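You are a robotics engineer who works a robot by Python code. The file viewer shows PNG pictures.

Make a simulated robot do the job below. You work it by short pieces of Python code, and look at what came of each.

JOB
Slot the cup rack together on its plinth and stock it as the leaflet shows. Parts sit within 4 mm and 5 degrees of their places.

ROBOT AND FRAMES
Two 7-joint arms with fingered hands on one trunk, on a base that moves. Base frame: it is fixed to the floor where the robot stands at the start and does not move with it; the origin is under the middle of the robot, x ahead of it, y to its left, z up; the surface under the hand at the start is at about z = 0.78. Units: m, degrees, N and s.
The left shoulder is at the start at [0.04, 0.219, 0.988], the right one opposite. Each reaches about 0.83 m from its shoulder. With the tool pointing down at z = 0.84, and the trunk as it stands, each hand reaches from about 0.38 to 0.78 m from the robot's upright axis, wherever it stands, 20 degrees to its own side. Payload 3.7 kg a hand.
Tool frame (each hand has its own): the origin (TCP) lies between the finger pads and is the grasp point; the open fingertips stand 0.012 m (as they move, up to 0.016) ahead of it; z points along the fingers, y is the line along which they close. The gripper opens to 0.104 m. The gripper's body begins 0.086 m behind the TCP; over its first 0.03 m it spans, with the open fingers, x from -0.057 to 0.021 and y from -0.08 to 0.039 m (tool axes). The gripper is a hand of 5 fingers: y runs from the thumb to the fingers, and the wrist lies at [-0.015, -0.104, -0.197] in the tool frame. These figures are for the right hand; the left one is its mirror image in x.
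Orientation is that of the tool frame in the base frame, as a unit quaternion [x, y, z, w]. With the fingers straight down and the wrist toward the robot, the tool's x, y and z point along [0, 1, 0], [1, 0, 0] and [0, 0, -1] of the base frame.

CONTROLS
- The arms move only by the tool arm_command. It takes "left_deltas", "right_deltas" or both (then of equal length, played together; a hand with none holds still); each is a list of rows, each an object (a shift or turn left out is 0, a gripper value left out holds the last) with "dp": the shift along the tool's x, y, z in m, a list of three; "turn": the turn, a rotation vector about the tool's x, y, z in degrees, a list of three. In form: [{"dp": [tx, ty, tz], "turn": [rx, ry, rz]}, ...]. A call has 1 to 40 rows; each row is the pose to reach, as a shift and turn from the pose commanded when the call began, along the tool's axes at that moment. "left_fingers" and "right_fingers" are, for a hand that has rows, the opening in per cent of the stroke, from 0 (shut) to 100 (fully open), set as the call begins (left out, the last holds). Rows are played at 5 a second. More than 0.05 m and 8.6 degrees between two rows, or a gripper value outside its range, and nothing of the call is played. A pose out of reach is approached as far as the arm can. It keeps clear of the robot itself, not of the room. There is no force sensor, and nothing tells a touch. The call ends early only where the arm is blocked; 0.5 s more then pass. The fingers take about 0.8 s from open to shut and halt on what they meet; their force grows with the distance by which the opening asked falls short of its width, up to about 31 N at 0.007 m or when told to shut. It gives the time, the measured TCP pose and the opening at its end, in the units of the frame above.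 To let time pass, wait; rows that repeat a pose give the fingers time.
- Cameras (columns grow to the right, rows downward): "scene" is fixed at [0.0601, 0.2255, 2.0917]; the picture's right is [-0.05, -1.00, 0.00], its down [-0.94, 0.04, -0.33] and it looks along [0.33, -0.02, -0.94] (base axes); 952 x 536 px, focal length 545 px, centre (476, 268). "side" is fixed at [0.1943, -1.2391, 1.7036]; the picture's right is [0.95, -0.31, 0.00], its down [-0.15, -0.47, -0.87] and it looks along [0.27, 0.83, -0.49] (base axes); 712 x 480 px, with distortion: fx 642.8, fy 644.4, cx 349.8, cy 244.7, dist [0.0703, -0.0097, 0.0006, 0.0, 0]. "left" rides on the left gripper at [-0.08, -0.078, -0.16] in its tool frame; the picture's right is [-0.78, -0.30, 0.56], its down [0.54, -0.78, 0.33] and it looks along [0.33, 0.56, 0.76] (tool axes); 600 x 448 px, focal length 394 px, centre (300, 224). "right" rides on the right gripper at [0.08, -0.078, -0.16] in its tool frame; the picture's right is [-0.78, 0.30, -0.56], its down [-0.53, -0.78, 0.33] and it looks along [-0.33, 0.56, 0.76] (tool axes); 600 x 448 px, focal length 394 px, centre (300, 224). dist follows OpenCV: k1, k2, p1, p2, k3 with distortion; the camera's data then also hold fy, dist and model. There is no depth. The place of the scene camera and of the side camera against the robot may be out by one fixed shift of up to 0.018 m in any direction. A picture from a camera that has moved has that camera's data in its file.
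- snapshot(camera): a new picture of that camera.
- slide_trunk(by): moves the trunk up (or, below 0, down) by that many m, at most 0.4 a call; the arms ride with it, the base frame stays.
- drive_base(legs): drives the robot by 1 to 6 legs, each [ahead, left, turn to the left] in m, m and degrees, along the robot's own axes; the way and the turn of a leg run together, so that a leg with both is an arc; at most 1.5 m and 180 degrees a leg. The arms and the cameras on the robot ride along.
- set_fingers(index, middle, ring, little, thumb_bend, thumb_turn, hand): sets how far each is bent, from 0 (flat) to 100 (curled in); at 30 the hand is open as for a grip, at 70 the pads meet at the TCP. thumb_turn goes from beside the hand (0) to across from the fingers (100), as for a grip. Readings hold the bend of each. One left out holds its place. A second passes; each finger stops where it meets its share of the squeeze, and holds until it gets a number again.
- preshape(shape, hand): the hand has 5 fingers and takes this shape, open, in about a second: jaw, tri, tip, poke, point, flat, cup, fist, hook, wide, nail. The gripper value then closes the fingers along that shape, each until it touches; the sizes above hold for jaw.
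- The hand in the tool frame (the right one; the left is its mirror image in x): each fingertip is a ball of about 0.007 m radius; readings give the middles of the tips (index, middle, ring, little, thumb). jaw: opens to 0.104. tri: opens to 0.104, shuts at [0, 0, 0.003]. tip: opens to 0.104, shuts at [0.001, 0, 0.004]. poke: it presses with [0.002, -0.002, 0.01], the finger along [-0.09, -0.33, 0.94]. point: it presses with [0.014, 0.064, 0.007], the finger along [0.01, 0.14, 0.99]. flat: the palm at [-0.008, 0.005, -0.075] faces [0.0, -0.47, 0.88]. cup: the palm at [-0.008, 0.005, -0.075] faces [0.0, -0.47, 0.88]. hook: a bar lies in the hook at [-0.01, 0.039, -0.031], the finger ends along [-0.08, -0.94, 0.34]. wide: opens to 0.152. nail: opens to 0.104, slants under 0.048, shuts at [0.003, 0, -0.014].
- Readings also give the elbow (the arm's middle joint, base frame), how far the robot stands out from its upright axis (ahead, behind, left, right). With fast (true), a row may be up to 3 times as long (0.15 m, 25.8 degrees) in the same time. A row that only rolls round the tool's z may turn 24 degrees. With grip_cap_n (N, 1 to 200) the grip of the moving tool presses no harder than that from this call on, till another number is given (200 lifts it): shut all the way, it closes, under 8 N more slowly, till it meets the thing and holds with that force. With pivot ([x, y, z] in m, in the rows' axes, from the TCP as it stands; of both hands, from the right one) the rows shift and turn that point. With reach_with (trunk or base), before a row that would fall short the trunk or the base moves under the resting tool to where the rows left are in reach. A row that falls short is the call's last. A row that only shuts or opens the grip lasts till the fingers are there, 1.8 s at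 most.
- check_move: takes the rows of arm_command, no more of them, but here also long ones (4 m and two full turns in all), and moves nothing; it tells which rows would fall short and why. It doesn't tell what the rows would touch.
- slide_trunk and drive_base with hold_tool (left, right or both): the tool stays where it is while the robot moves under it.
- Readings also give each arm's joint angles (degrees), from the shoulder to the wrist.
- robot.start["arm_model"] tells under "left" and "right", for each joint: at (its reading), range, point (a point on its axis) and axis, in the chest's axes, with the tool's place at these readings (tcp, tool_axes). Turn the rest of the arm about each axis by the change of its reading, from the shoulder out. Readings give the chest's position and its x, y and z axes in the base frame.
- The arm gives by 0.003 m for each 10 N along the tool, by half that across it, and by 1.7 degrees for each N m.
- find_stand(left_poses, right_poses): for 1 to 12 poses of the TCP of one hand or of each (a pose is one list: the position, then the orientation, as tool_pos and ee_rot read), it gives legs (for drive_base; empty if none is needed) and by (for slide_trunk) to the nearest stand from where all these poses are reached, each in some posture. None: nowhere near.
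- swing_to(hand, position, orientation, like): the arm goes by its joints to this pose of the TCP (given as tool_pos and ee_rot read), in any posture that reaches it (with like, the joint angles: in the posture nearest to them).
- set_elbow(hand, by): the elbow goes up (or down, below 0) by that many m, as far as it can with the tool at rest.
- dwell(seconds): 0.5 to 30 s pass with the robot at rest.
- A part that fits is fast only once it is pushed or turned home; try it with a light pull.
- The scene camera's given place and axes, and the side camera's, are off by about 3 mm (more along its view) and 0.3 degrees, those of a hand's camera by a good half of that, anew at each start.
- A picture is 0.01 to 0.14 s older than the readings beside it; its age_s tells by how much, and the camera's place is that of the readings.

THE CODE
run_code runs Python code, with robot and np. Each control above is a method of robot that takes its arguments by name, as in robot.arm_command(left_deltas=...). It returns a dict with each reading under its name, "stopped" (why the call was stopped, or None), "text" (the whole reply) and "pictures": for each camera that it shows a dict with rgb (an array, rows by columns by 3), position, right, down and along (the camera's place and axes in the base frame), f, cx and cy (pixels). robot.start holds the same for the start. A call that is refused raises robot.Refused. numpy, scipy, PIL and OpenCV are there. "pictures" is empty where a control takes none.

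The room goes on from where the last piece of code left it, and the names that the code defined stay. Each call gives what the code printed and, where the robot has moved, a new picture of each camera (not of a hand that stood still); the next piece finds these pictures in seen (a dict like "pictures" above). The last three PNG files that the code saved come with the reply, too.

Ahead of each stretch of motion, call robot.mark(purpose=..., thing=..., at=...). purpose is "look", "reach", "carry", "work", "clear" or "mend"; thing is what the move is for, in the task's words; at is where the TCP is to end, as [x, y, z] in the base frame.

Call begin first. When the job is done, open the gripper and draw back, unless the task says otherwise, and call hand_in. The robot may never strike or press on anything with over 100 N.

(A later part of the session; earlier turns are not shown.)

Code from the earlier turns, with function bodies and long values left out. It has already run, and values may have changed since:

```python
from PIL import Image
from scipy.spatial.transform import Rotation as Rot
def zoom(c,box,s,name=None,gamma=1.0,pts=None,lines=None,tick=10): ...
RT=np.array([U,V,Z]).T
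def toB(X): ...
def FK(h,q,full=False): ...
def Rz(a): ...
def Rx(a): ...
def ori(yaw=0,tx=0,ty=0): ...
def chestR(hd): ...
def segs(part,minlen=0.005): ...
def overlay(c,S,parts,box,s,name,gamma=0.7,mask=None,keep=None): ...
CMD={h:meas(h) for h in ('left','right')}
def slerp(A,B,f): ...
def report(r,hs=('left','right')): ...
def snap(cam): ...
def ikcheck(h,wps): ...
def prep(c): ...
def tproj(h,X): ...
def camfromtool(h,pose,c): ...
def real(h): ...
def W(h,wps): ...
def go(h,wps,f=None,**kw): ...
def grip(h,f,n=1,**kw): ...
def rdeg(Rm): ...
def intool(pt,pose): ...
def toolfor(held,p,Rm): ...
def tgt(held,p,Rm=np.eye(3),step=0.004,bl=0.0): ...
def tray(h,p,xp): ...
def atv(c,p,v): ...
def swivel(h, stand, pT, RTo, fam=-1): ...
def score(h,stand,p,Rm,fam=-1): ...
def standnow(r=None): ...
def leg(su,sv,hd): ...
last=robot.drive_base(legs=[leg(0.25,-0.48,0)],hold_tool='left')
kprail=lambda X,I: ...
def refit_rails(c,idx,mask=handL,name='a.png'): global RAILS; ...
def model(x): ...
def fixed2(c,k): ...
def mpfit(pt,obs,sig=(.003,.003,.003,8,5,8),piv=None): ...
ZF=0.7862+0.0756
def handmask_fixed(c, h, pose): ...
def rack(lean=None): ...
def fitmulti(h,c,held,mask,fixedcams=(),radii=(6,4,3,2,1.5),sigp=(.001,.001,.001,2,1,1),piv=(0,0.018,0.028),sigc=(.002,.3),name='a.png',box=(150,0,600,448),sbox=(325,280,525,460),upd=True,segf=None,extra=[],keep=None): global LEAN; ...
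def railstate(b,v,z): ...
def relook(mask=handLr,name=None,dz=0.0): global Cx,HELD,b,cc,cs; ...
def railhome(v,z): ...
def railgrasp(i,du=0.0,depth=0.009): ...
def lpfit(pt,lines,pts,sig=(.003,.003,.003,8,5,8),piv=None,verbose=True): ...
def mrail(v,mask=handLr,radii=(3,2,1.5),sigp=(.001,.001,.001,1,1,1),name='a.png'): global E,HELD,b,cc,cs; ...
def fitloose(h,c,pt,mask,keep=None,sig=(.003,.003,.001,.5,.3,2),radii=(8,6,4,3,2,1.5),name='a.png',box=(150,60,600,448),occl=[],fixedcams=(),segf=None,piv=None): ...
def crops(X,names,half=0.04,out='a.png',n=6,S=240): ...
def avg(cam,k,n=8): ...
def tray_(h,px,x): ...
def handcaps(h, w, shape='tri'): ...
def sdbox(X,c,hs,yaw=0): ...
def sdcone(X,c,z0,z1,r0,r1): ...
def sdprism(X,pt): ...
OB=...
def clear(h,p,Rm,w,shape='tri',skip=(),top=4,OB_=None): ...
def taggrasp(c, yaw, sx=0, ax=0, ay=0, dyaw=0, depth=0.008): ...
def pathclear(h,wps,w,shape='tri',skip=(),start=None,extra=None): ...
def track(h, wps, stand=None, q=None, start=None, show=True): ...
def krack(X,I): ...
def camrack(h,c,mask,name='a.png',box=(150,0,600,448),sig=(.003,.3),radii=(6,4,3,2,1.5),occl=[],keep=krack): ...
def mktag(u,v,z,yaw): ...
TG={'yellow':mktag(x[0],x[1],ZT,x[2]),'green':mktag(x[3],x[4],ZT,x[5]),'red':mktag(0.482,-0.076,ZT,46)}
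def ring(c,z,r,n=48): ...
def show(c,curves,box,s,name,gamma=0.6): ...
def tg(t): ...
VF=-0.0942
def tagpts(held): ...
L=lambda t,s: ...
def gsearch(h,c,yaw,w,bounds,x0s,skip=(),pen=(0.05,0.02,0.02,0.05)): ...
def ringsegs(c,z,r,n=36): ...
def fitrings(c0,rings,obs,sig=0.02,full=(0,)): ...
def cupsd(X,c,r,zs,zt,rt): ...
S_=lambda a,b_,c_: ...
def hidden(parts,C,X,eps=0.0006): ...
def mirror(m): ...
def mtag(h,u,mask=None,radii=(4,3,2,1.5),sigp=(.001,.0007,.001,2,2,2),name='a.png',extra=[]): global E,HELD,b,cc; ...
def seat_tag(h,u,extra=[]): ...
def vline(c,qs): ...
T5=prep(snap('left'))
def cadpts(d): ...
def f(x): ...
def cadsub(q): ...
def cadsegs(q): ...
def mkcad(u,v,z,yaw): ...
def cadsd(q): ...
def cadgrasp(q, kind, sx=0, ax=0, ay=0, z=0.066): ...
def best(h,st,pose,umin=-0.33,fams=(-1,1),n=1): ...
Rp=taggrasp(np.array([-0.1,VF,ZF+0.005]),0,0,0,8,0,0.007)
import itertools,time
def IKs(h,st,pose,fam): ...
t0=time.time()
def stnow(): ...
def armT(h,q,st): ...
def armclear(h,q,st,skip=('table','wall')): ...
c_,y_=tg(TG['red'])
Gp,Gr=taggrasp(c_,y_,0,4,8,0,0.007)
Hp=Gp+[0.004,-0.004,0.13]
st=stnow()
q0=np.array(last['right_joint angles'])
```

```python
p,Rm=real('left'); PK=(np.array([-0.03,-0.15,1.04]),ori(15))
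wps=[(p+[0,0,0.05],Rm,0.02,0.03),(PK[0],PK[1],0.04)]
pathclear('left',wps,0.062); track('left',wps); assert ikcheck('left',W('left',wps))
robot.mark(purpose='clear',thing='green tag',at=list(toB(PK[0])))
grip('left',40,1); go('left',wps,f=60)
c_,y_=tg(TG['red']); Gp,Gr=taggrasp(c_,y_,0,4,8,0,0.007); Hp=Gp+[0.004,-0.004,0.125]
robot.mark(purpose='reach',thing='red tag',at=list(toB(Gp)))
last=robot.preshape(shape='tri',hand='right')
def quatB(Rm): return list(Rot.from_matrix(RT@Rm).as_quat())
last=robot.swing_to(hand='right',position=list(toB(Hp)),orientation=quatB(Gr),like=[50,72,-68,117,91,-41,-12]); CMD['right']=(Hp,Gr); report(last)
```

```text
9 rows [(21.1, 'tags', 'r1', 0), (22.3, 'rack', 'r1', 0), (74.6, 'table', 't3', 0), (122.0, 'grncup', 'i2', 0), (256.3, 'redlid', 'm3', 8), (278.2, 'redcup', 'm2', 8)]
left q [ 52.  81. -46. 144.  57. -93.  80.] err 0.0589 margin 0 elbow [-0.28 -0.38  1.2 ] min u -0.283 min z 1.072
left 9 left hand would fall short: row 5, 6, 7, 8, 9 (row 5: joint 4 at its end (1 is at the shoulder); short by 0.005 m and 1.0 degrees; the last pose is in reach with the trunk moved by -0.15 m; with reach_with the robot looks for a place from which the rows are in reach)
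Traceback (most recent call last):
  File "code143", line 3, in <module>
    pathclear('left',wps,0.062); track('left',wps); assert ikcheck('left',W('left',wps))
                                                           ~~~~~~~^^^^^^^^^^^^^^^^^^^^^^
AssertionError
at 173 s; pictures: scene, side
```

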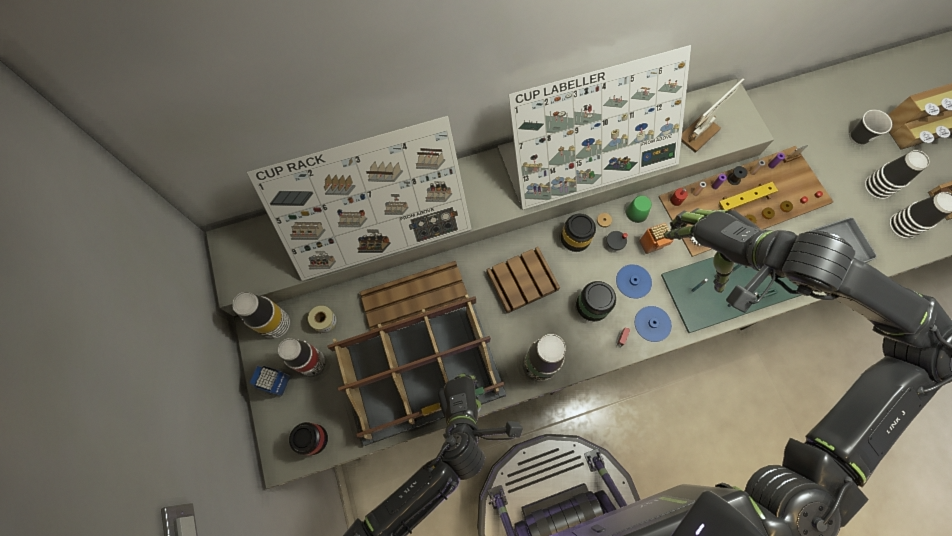

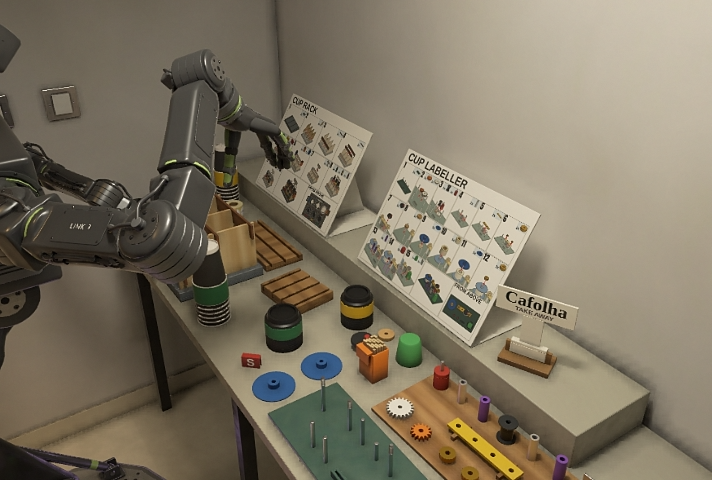

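```python
p,Rm=real('left'); PK=(np.array([-0.09,-0.03,1.07]),ori(15))
wps=[(p+[0,0.002,0.05],Rm,0.02,0.03),((0.03,-0.05,1.0),slerp(Rm,PK[1],.5),0.04,0.05),(PK[0],PK[1],0.04)]
pathclear('left',wps,0.062); track('left',wps); assert ikcheck('left',W('left',wps))
robot.mark(purpose='clear',thing='green tag',at=list(toB(PK[0])))
grip('left',40,1); go('left',wps,f=60)
c_,y_=tg(TG['red']); Gp,Gr=taggrasp(c_,y_,0,4,8,0,0.007); Hp=Gp+[0.004,-0.004,0.125]
robot.mark(purpose='reach',thing='red tag',at=list(toB(Gp)))
last=robot.preshape(shape='tri',hand='right')
def quatB(Rm): return list(Rot.from_matrix(RT@Rm).as_quat())
last=robot.swing_to(hand='right',position=list(toB(Hp)),orientation=quatB(Gr),like=[50,72,-68,117,91,-41,-12]); CMD['right']=(Hp,Gr); report(last)
```

```text
11 rows [(18.5, 'rack', 'm3', 4), (21.0, 'tags', 'r1', 0), (74.4, 'table', 't3', 0), (122.0, 'grncup', 'i2', 0), (182.0, 'redcup', 'm3', 10), (242.0, 'redlid', 'm3', 10)]
left q [ 61.  73. -47. 123.  59. -88.  58.] err 0.0 margin 7 elbow [-0.27 -0.34  1.18] min u -0.271 min z 1.072
left 11 every row is in reach
rows 1
t 174.2 stopped None
left p [ 0.095  -0.0937  0.8574] err mm [1.4 0.  1.1] deg [0.38 0.15 0.25] w 0.0413 bend [53.0, 54.0, 95.0, 96.0, 54.0, 100.0] q [ 31.  57. -66. 131.  12. -63.  77.] elb [-0.23 -0.34  1.07]
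rows 11
t 177.2 stopped None
left p [-0.0912 -0.032   1.0666] err mm [ 0.9 -3.6  1.4] deg [ 0.38 -0.08 -0.04] w 0.062 bend [46.0, 46.0, 95.0, 96.0, 46.0, 100.0] q [ 59.  74. -46. 124.  59. -87.  58.] elb [-0.27 -0.34  1.18]
t 183.3 stopped None
left p [-0.0896 -0.0311  1.0648] err mm [ 2.5 -2.7 -0.4] deg [ 0.38 -0.08 -0.04] w 0.062 bend [46.0, 46.0, 95.0, 96.0, 46.0, 100.0] q [ 61.  74. -48. 124.  59. -86.  59.] elb [-0.27 -0.34  1.19]
right p [ 0.4864 -0.0804  0.9264] err mm [ 0.4 -0.4  0.9] deg [-0.15  0.31  0.13] w 0.1018 bend [31.0, 30.0, 95.0, 96.0, 30.0, 97.0] q [ 48.  77. -65. 117.  91. -40. -12.] elb [ 0.77 -0.36  1.17]
at 183 s; pictures: scene, right, left, side
```

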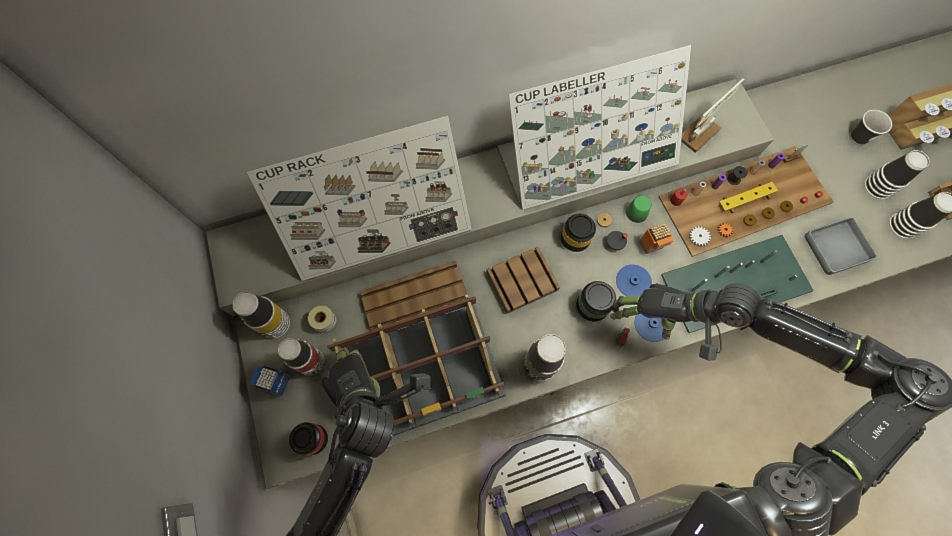

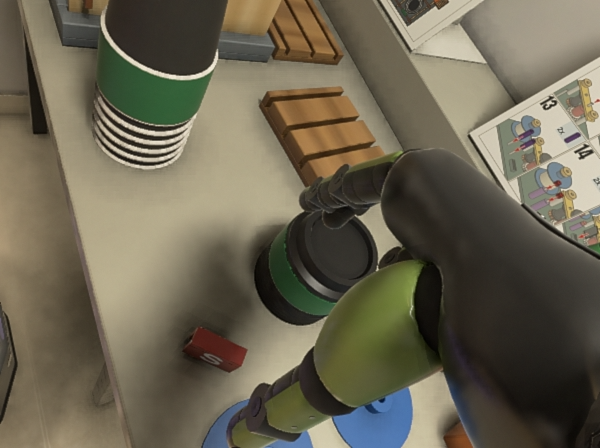

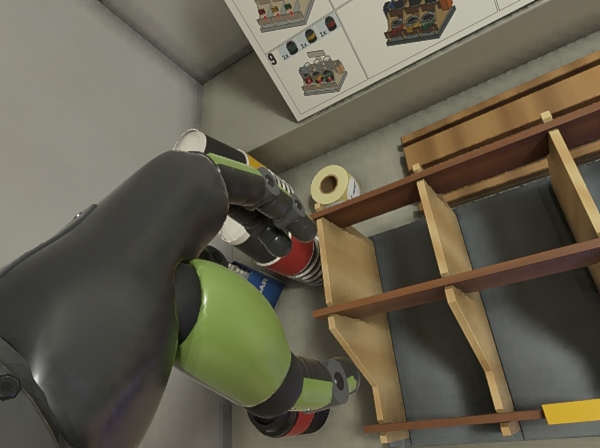

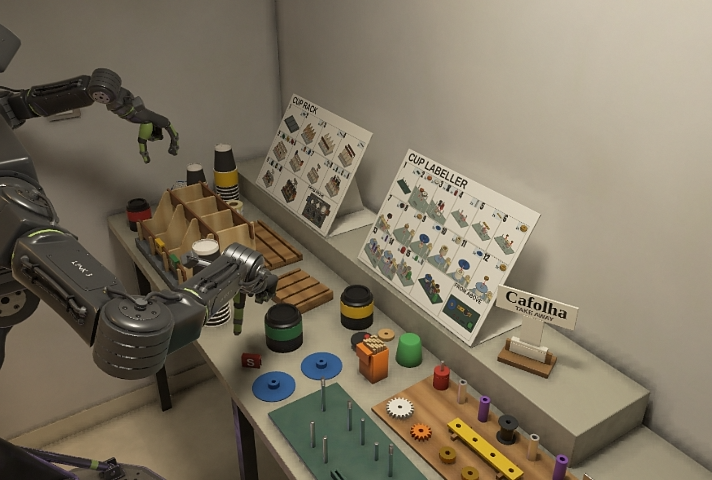

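```python
U1=prep(snap('right')); cU1=camfromtool('right',real('right'),U1)
overlay(cU1,segs(TG['red']),[TG['red']],(170,310,260,390),12,'a.png',0.55)
show(cU1,[ring((0.451,0.023),z,r) for z,r in ((0.78,.041),(0.857,.041),(0.866,.033))]+[ring((0.277,-0.06),z,r) for z,r in ((0.78,.042),(0.905,.042))],(60,0,400,340),4,'b.png')
```

```text
at 183 s; pictures: a.png, b.png
```

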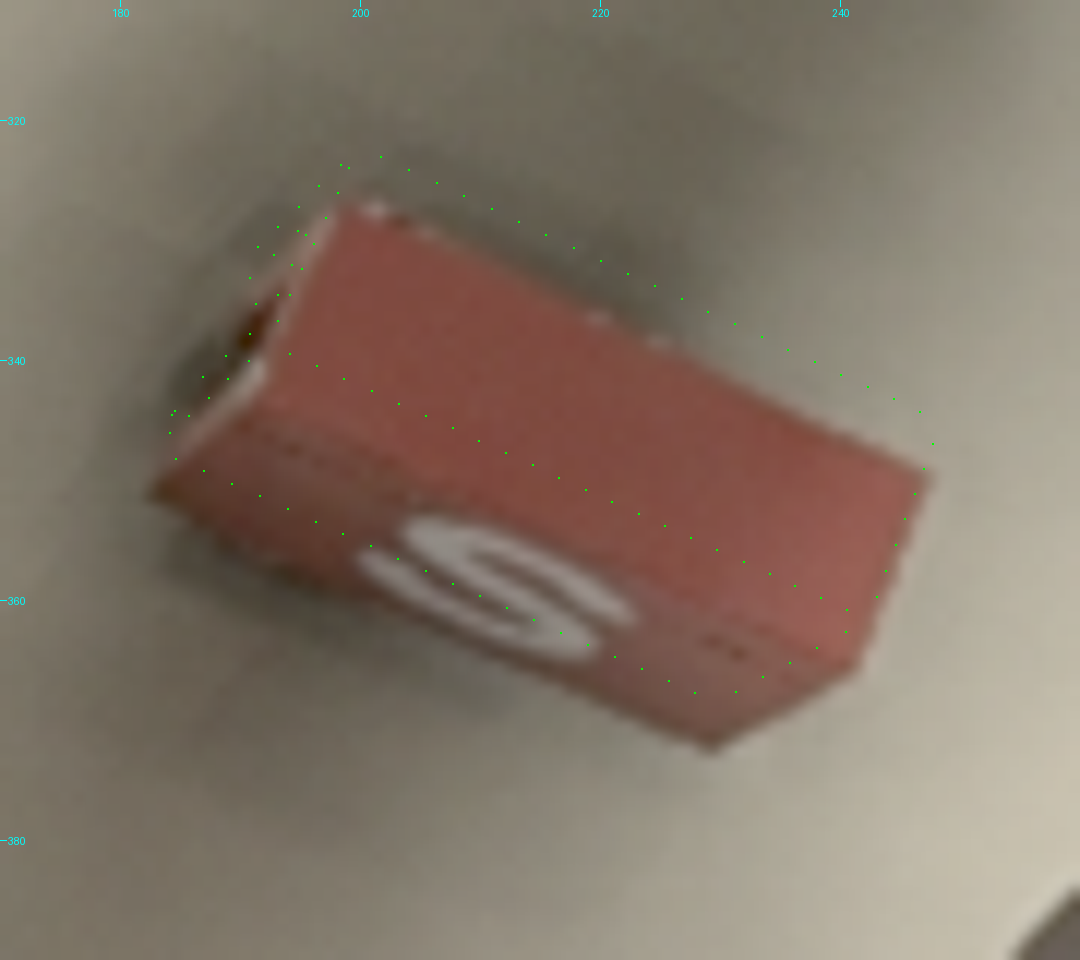

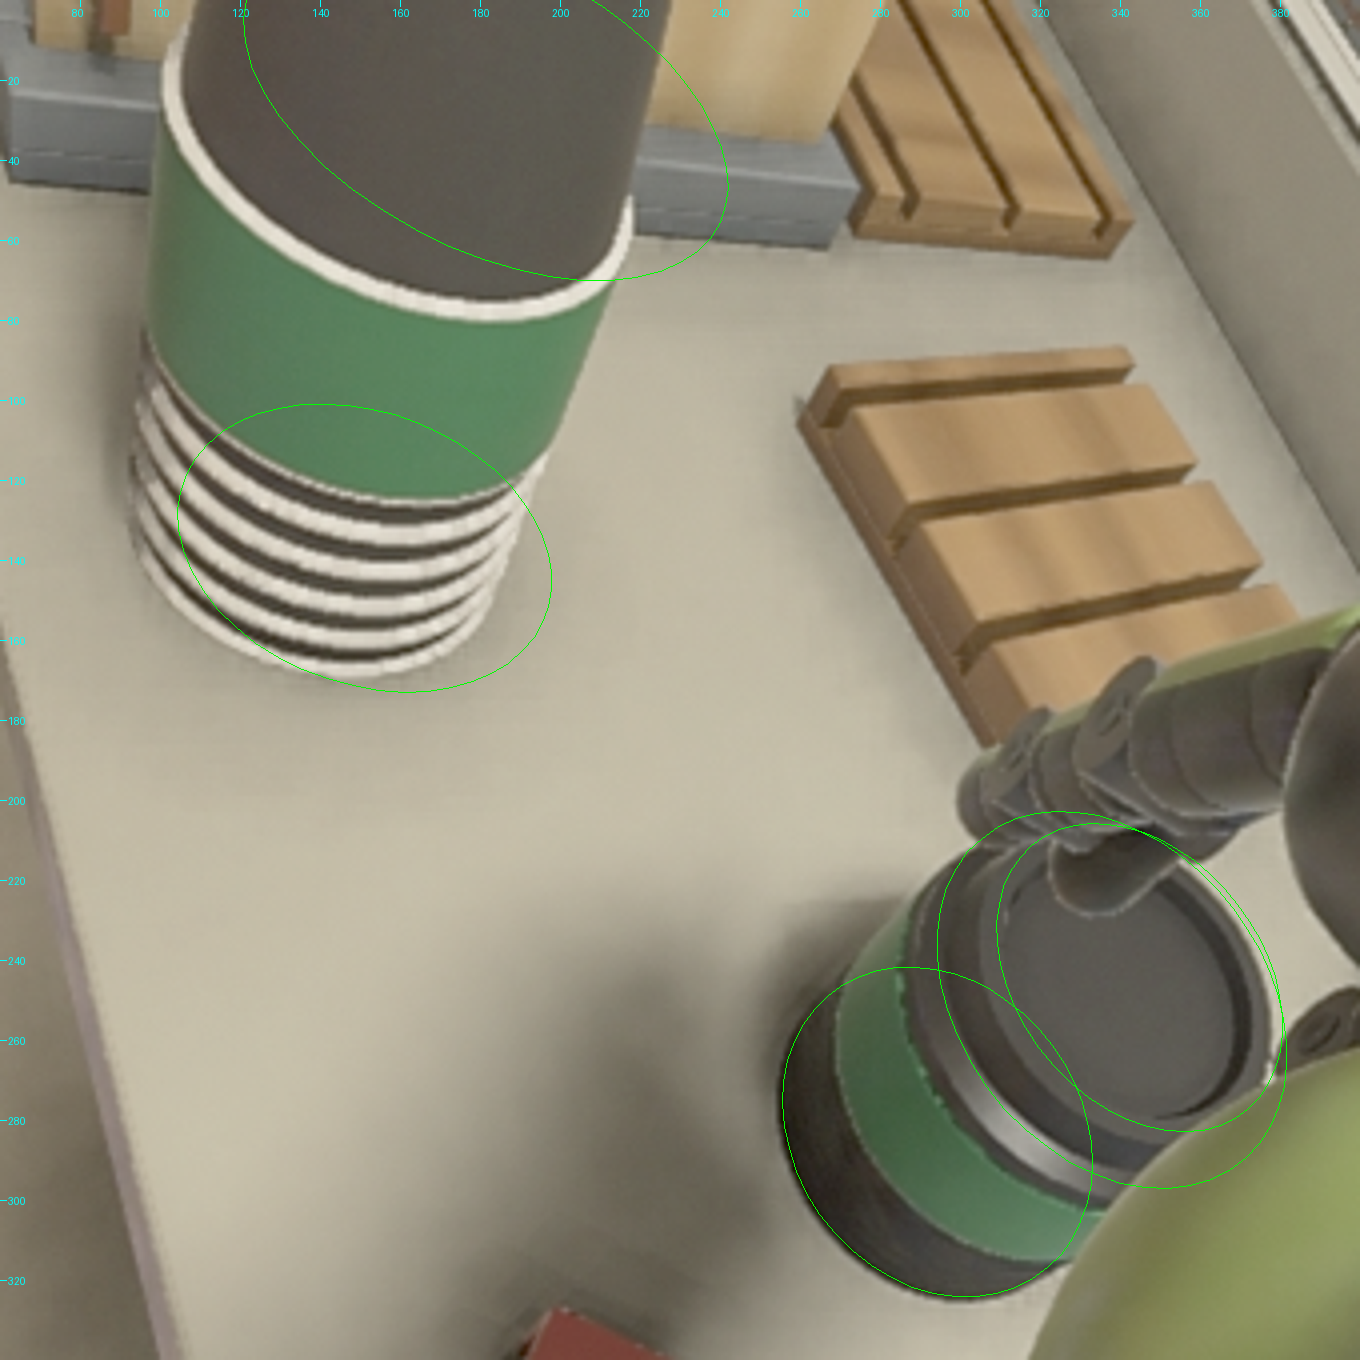

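```python
ob=[((-1,1,1),(198.3,326.3)),((1,1,1),(248,349.3)),((1,-1,1),(241.8,366)),((1,-1,0),(229,373)),((-1,-1,0),(181.8,351.3))]
t=mpfit(TG['red'],[(cU1,S_(*s_),np.array(q)) for s_,q in ob],sig=(.005,.005,.002,.3,.3,5)); print(t['p'],rdeg(t['R'])); TG['red']=t
Gp,Gr=taggrasp(*tg(t),0,4,8,0,0.007)
go('right',[(Gp+[0,0,0.055],Gr,0.025)],f=21)
U2=prep(snap('right')); cU2=camfromtool('right',real('right'),U2)
overlay(cU2,segs(t),[t],(190,200,350,380),7,'a.png',0.55)
fl=dict(T5); fl['rgb']=T5['rgb'][:,::-1].copy(); zoom(fl,(190,200,350,380),7,'b.png',0.55,tick=20); print(last['right_fingertips'])
```

```text
res [ 0.5  0.  -0.2 -0.  -0.1  0.  -0.  -0.3 -0.2  0.2] [ 0.0027 -0.002   0.0009  0.0467 -0.0425  0.0349]
[ 0.4847 -0.078   0.7804] [ 0.03 -0.06 46.03]
rows 4
t 184.6 stopped None
right p [ 0.4845 -0.0782  0.8563] err mm [-0.2 -0.2 -0.1] deg [-0.15  0.31  0.1 ] w 0.0282 bend [60.0, 60.0, 95.0, 96.0, 59.0, 100.0] q [ 41.  72. -68. 110.  88. -33. -17.] elb [ 0.76 -0.36  1.14]
[[0.0087, 0.0203, 0.0039], [-0.0091, 0.0191, 0.0041], [-0.0251, -0.0078, -0.0551], [-0.0365, -0.0074, -0.0617], [-0.0001, -0.024, 0.0027]]
at 185 s; pictures: scene, right, side, a.png, b.png
```

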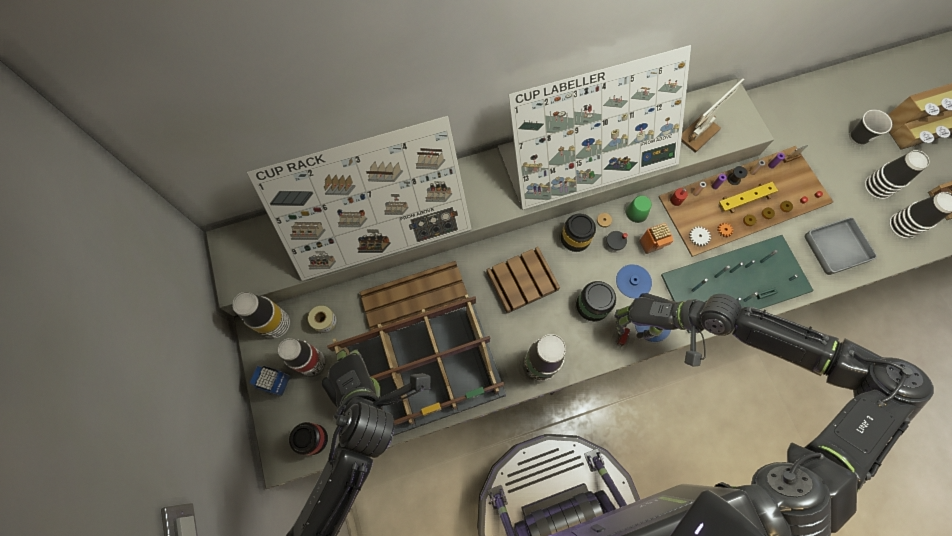

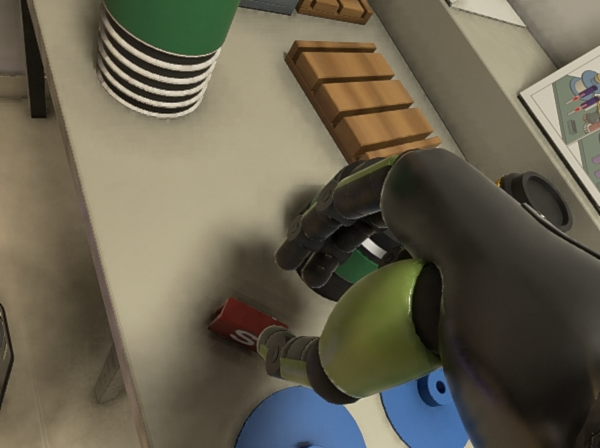

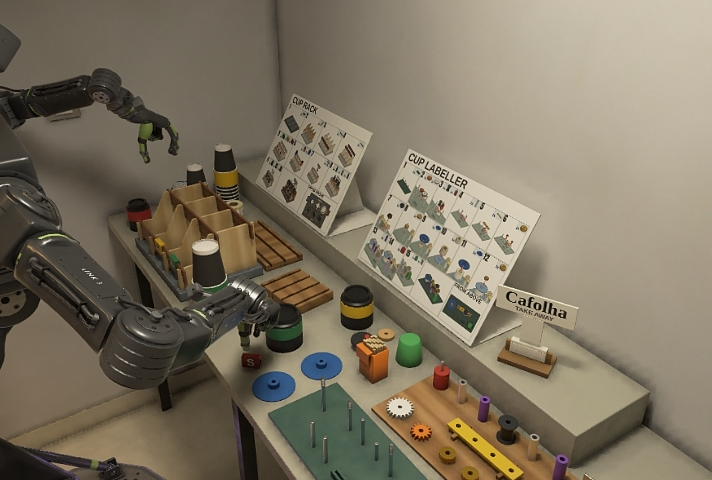

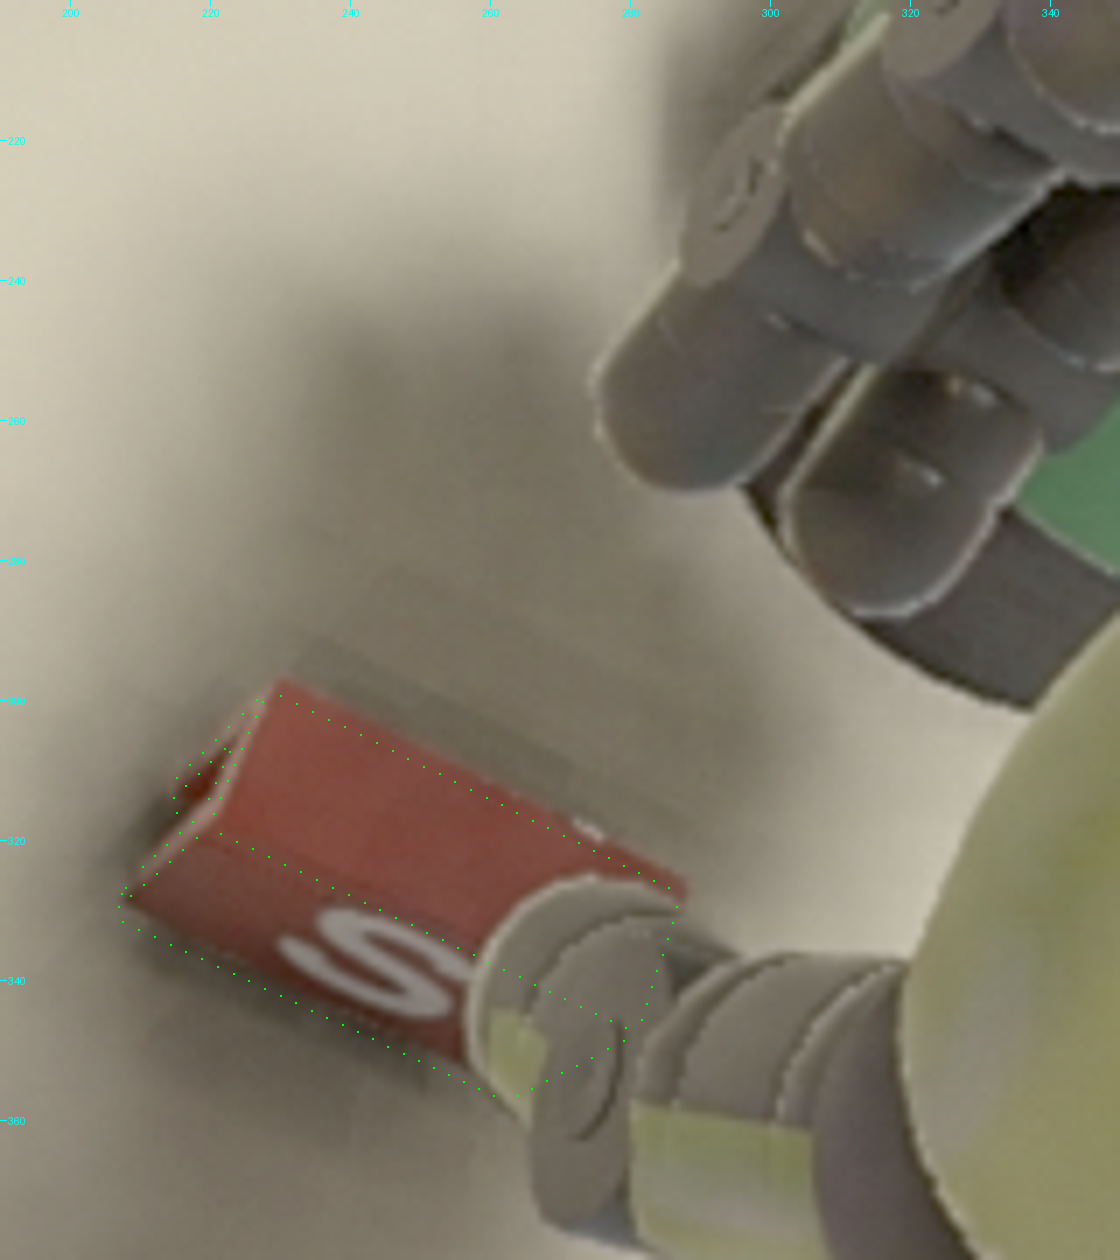

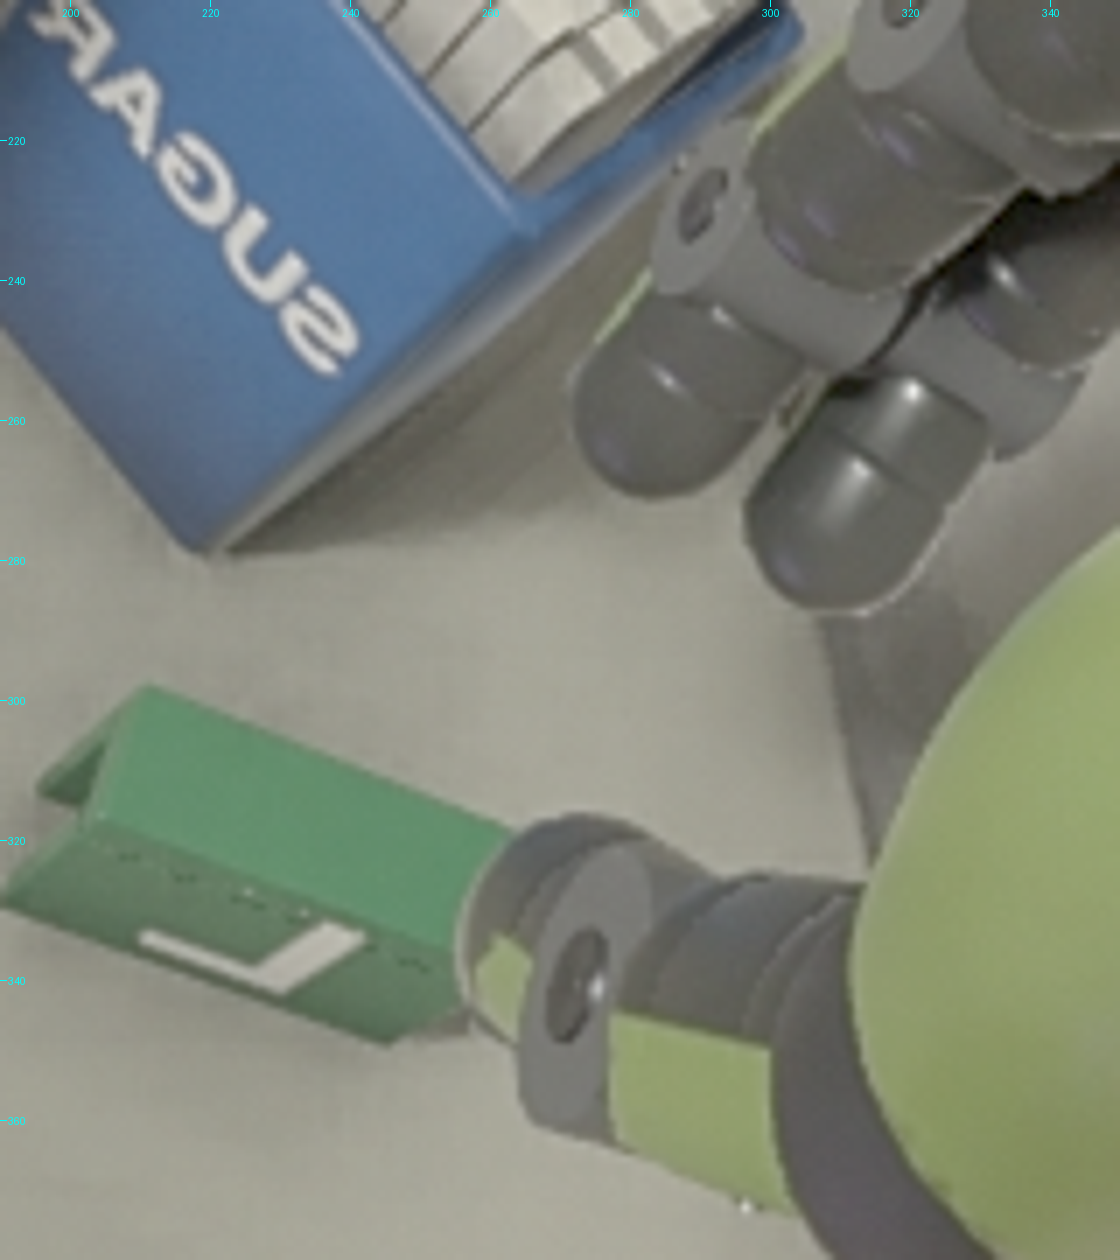

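```python
for h,X,q in (('right',[(0.0087,0.0203,0.0039),(-0.0091,0.0191,0.0041),(-0.0001,-0.024,0.0027)],[(288.5,256.7),(315.3,275.3),(273,341.5)]),('left',[(-0.0091,0.0176,0.0038),(0.0076,0.018,0.004),(-0.0005,-0.0186,0.0034)],[(600-284.3,258),(600-309.5,274.7),(600-271.5,332.5)])):
    print(h,np.round(np.array(q)-tproj(h,np.array(X))[0],1).tolist())
fl=dict(T5); fl['rgb']=T5['rgb'][:,::-1].copy()
a=zoom(fl,(360,130,600,448),3,None,0.5,tick=20); b_=zoom(U2,(360,130,600,448),3,None,0.5,tick=20); M=Image.new('RGB',(a.width*2,a.height)); M.paste(a,(0,0)); M.paste(b_,(a.width,0)); M.save('a.png')
```

```text
right [[1.9, 0.9], [3.1, 0.5], [0.2, -2.7]]
left [[0.2, -1.7], [0.0, -0.5], [3.4, -0.4]]
at 185 s; pictures: a.png
```

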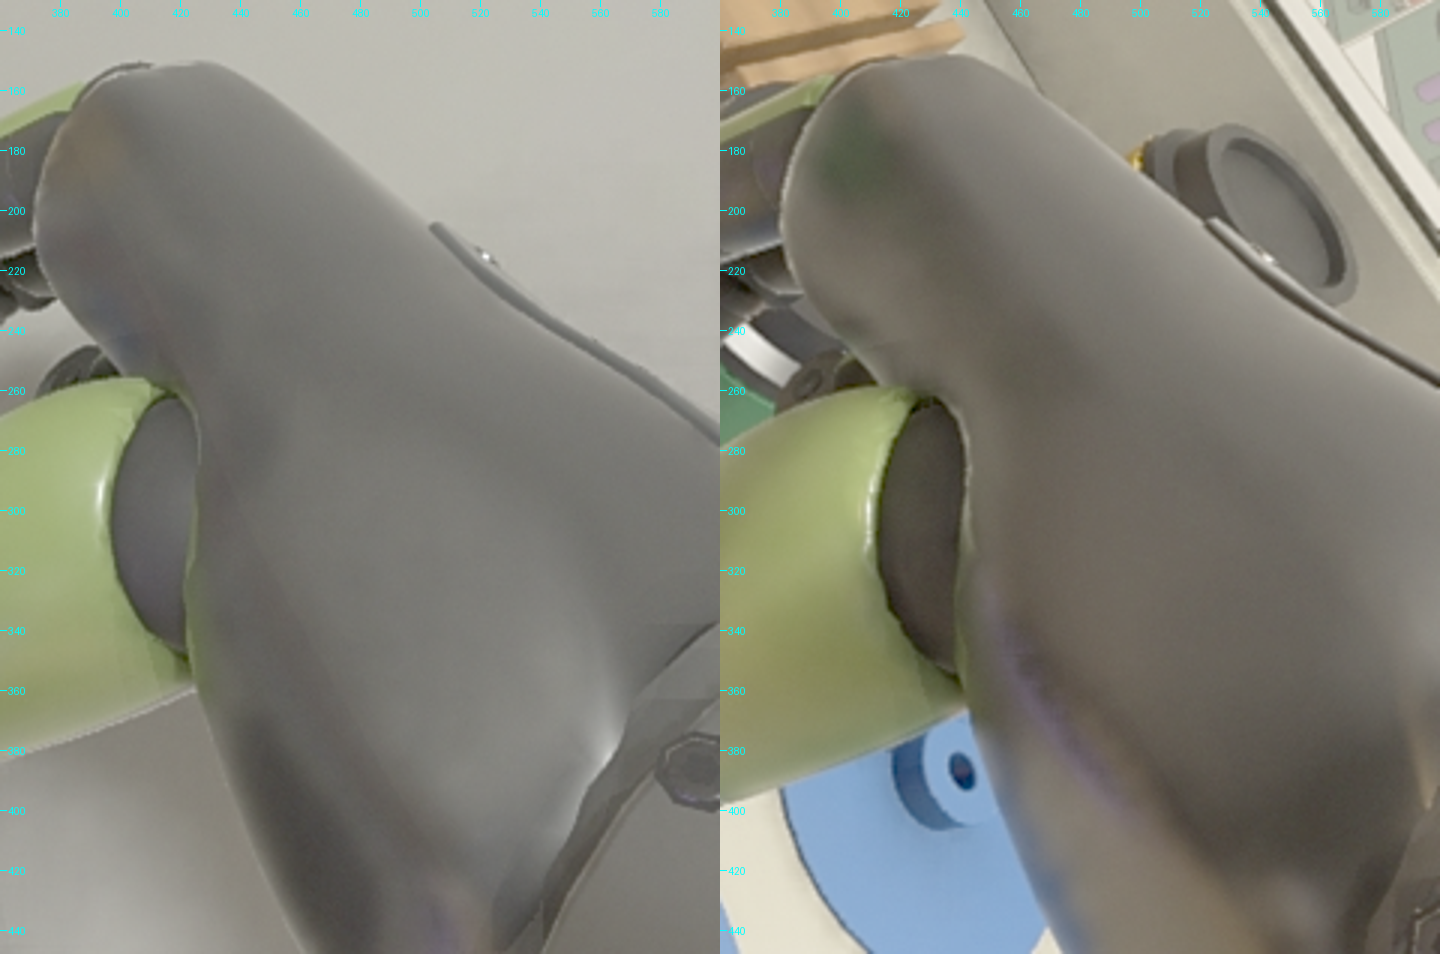

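```python
ob=[((-1,1,1),(229.3,296.3)),((1,1,1),(288.3,326.3)),((-1,-1,1),(220.5,316)),((-1,-1,0),(206.8,328.3))]
t=mpfit(TG['red'],[(cU2,S_(*s_),np.array(q)-[1.2,0]) for s_,q in ob],sig=(.005,.005,.002,.3,.3,3)); print(t['p'],rdeg(t['R'])); TG['red']=t
Gp,Gr=taggrasp(*tg(t),0,4,8,0,0.007); print(clear('right',Gp,Gr,0.022))
go('right',[(Gp+[0,0,0.022],Gr,0.015,0.005),(Gp,Gr,0.007)])
grip('right',0,1,grip_cap_n=5); print(last['right_fingertips'])
U3=prep(snap('right')); zoom(U3,(200,220,360,380),7,'a.png',0.55)
```

```text
res [ 0.1 -0.  -0.1 -0.   0.1 -0.2 -0.1  0.3] [-0.0011  0.0002  0.0002  0.0736  0.0504 -0.6265]
[ 0.4836 -0.0778  0.7805] [ 0.12 -0.04 45.41]
[(9.3, 'table', 't3'), (14.4, 'grnlid', 'm1'), (19.0, 'disc', 't3'), (129.0, 'grncup', 'i1')]
rows 6
t 186.3 stopped None
right p [ 0.4839 -0.0781  0.8018] err mm [ 0.3 -0.3  0.3] deg [-0.24  0.2   0.26] w 0.0216 bend [61.0, 62.0, 95.0, 96.0, 62.0, 100.0] q [ 37.  67. -70. 104.  87. -28. -22.] elb [ 0.75 -0.35  1.11]
rows 1
t 187.4 stopped None
right p [ 0.4841 -0.0785  0.802 ] err mm [ 0.5 -0.7  0.5] deg [-0.24  0.2   0.26] w 0.0097 bend [66.0, 66.0, 97.0, 98.0, 66.0, 100.0] q [ 37.  67. -70. 104.  86. -28. -22.] elb [ 0.75 -0.35  1.11]
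[[0.0092, 0.0124, 0.0046], [-0.0098, 0.0121, 0.0041], [-0.0244, -0.0083, -0.0581], [-0.0354, -0.0081, -0.0636], [-0.0005, -0.0116, 0.0027]]
at 187 s; pictures: scene, right, side, a.png
```

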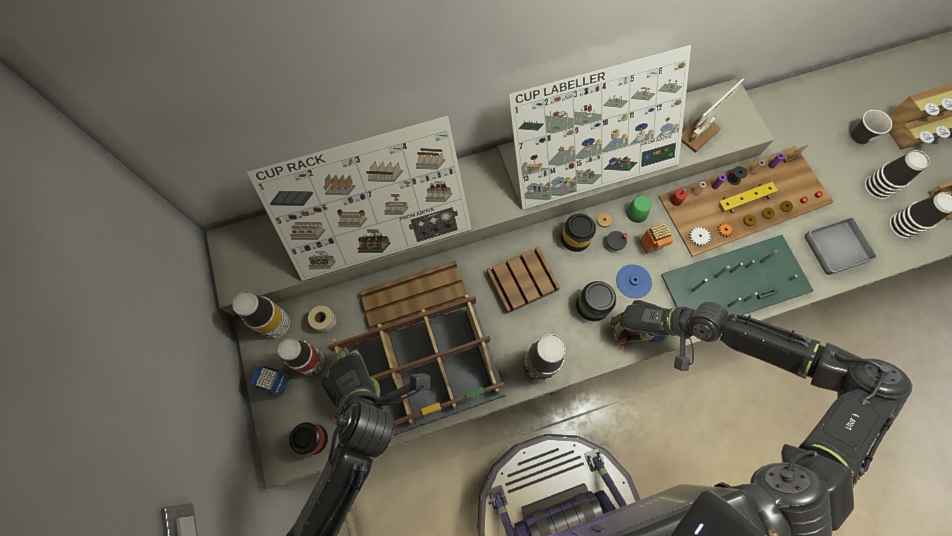

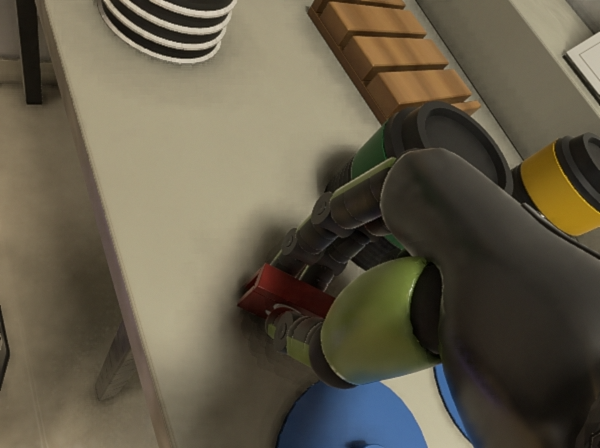

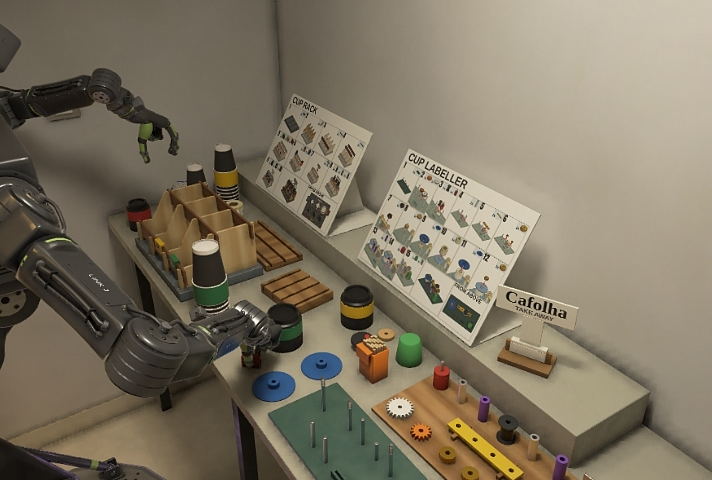

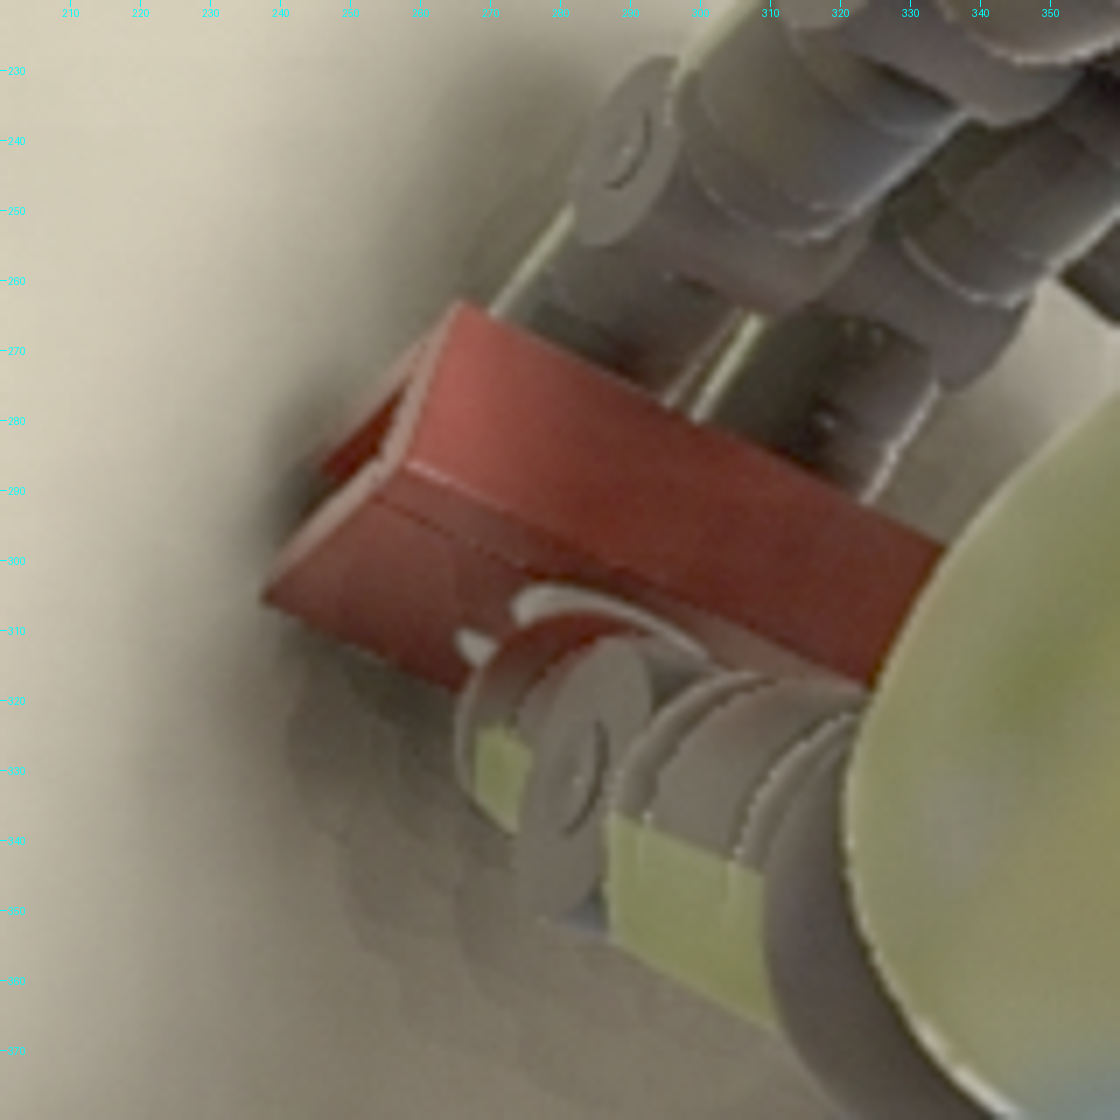

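```python
c0=camfromtool('right',real('right'),U3)
t=lpfit(TG['red'],[(c0,S_(1,1,1),S_(-1,1,1),[(335,298.5)]),(c0,S_(1,-1,1),S_(-1,-1,1),[(323,318)]),(c0,S_(1,-1,0),S_(-1,-1,0),[(265.5,319)])],
 [(c0,S_(-1,1,1),(265.3,262.3)),(c0,S_(-1,-1,1),(257.5,286)),(c0,S_(-1,-1,0),(236.7,305.5))],sig=(.002,.002,.001,3,2,4),piv=(0,0,.016))
HELD=intool(t,real('right')); print(HELD['p'],rdeg(t['R']))
cs=avg('scene','sc',3); cd=avg('side','sd',3)
zoom(cs,(515,325,575,385),14,'a.png',0.7,tick=5); zoom(cd,(180,230,245,330),10,'b.png',0.7,tick=5)
```

```text
res [-0.3  0.1  0.1  0.4  0.6 -0.3 -0.3 -0.2 -0.1] 
x [ 0.0004  0.     -0.     -0.1335 -1.006   0.7829] sd [0.0002 0.0005 0.0009 0.622  0.5803 0.5308]
[-0.0034 -0.0019  0.0207] [-0.41 -0.94 46.19]
at 187 s; pictures: a.png, b.png
```

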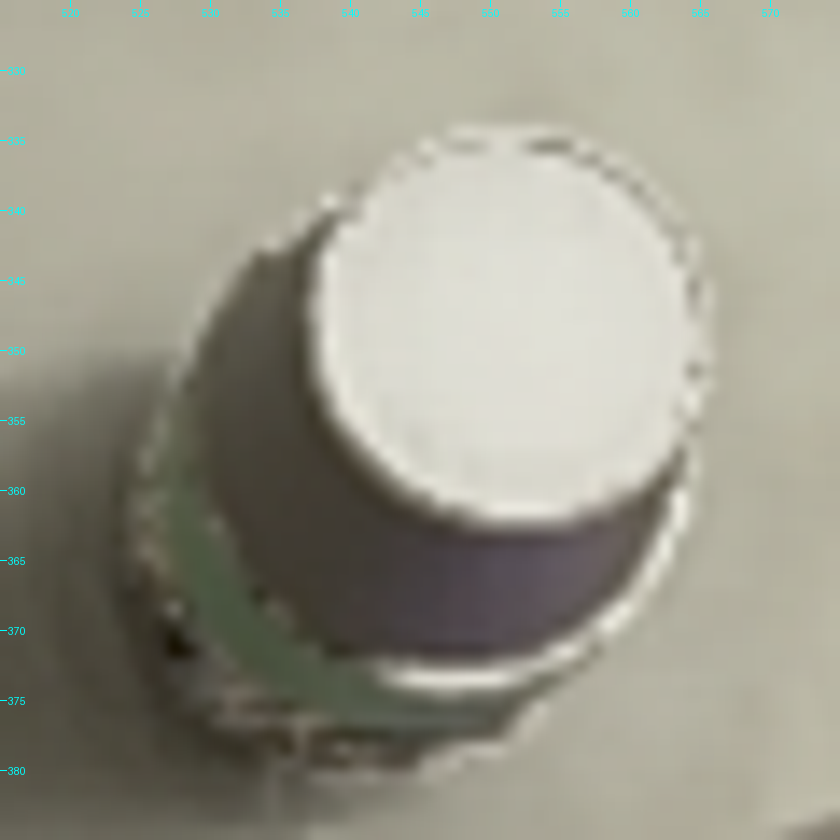

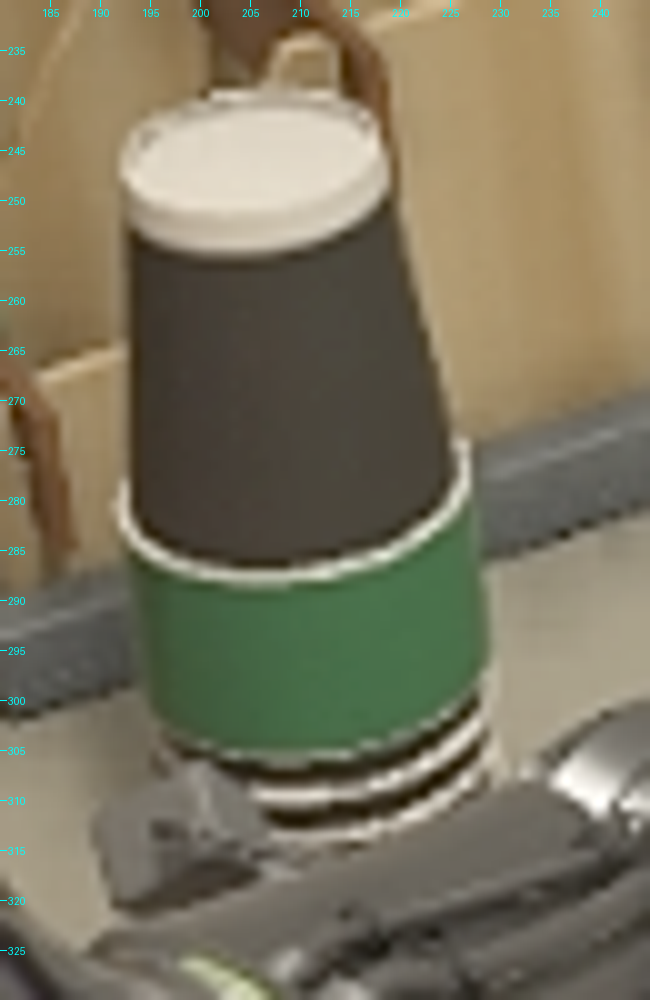

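```python
xg=fitrings((0.272,-0.069),[[0.985,.028],[0.888,.041],[0.84,.041],[0.7805,.042]],[(cs,0,np.array([(551,333.7),(560,336.5),(565.7,348),(564,356.5),(543,337)])),(cd,0,np.array([(192,247),(207,238.8),(218.8,244.5),(198,241)])),
 (cd,1,np.array([(191.5,281),(197,286.8),(207,288.5),(220,284.5),(227,277)])),(cs,1,np.array([(547,374.3),(558,370.5),(564,362)])),(cU1,1,np.array([(100,22),(112,47),(145,72),(183,80),(210,72),(218,57)])),
 (cd,2,np.array([(199,304),(210,305.7),(222,301.7)])),(cU1,2,np.array([(113,106),(140,121),(166,124.7),(186,120)])),(cU1,3,np.array([(97,146),(120,165),(148,169),(172,161)]))],sig=[.02,.003,.02,.003,.02,.003,.001,.003])
OB['grncup']=lambda X:cupsd(X,xg[:2],0.042,0.889,xg[2],0.029)
p,Rm=real('right'); Rmid=Rz(-50)@Rm
wps=[(p+[0,0,0.03],Rm,0.012,0),((0.46,-0.06,0.98),Rz(-15)@Rm,0.04,0.06),((0.34,0.0,1.05),Rmid,0.04)]
pathclear('right',wps,0.013,skip=('table',),extra=tagpts(HELD)); q=track('right',wps); ikcheck('right',W('right',wps))
st=stnow(); HD=34; st2=(st[0],st[1],HD,st[3]); p2,R2,J=armT('right',q,st2); print(p2,[armclear('right',q,(st[0],st[1],a,st[3])) for a in (0,17,34)])
t_=tgt(HELD,(-0.1,VF,ZF+0.010),np.eye(3),0.015); th=toolfor(HELD,(-0.1,VF,ZF-0.023),np.eye(3))
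w2=[((-0.08,-0.09,0.975),t_[1],0.04,0.05),t_]
pathclear('right',w2,0.013,start=(p2,R2),extra=tagpts(HELD)); q2=track('right',w2+[th],stand=st2,q=q,start=(p2,R2)); print(armclear('right',q2,st2))
pl,Rl,J=armT('left',last['left_joint angles'],st2); print(pl,J[3],clear('left',pl,Rl,0.062,top=2))
```

```text
[ 0.2728 -0.0719  0.9773  0.0306  0.8889  0.0404  0.8402  0.0398  0.7791  0.0404] res [ 1.2  1.3 -0.3 -0.7 -0.1 -0.5 -0.2 -0.4 -0.6  0.4  0.5  0.6 -0.4 -0.5 -1.7 -1.1 -0.4  0.2 -0.2  0.6 -0.3 -0.1  0.8  0.5  0.3 -0.7  0.2  0.1 -0.3 -0.1  0.4
  1.4 -0.5 -1.3]
12 rows [(15.3, 'load-disc', '', 0), (16.3, 'grnlid', 'm1', 2), (23.6, 'disc', 't3', 0), (43.9, 'load-grnlid', '', 4), (70.7, 'load-grncup', '', 10), (81.5, 'grncup', 't3', 10)]
right q [ 68.  36. -62. 122.  42. -96.  77.] err 0.0 margin 16 elbow [ 0.64 -0.19  1.13] min u 0.639 min z 1.116
right 12 every row is in reach
[ 0.0543 -0.0295  1.05  ] [[(227, 'grncup'), (294, 'grnlid')], [(181, 'grncup'), (228, 'grnlid')], [(133, 'grncup'), (211, 'grnlid')]]
12 rows [(11.5, 'load-rack', '', 11), (22.0, 'rack', 't3', 11), (54.0, 'tags', 'l1', 11), (60.4, 'load-tags', '', 10), (91.8, 'load-table', '', 11), (100.7, 'table', 't3', 11)]
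right q [ 57.  -4. -83.  75.  14. -98. 111.] err 0.0 margin 4 elbow [ 0.22 -0.13  1.05] min u 0.22 min z 1.055
[(34, 'grncup'), (122, 'rack')]
[-0.2826 -0.2961  1.0681] [-0.2601 -0.6566  1.1864] [(68.3, 'wall', 'palm'), (253.9, 'redlid', 'i3')]
at 187 s; pictures: scene, side
```

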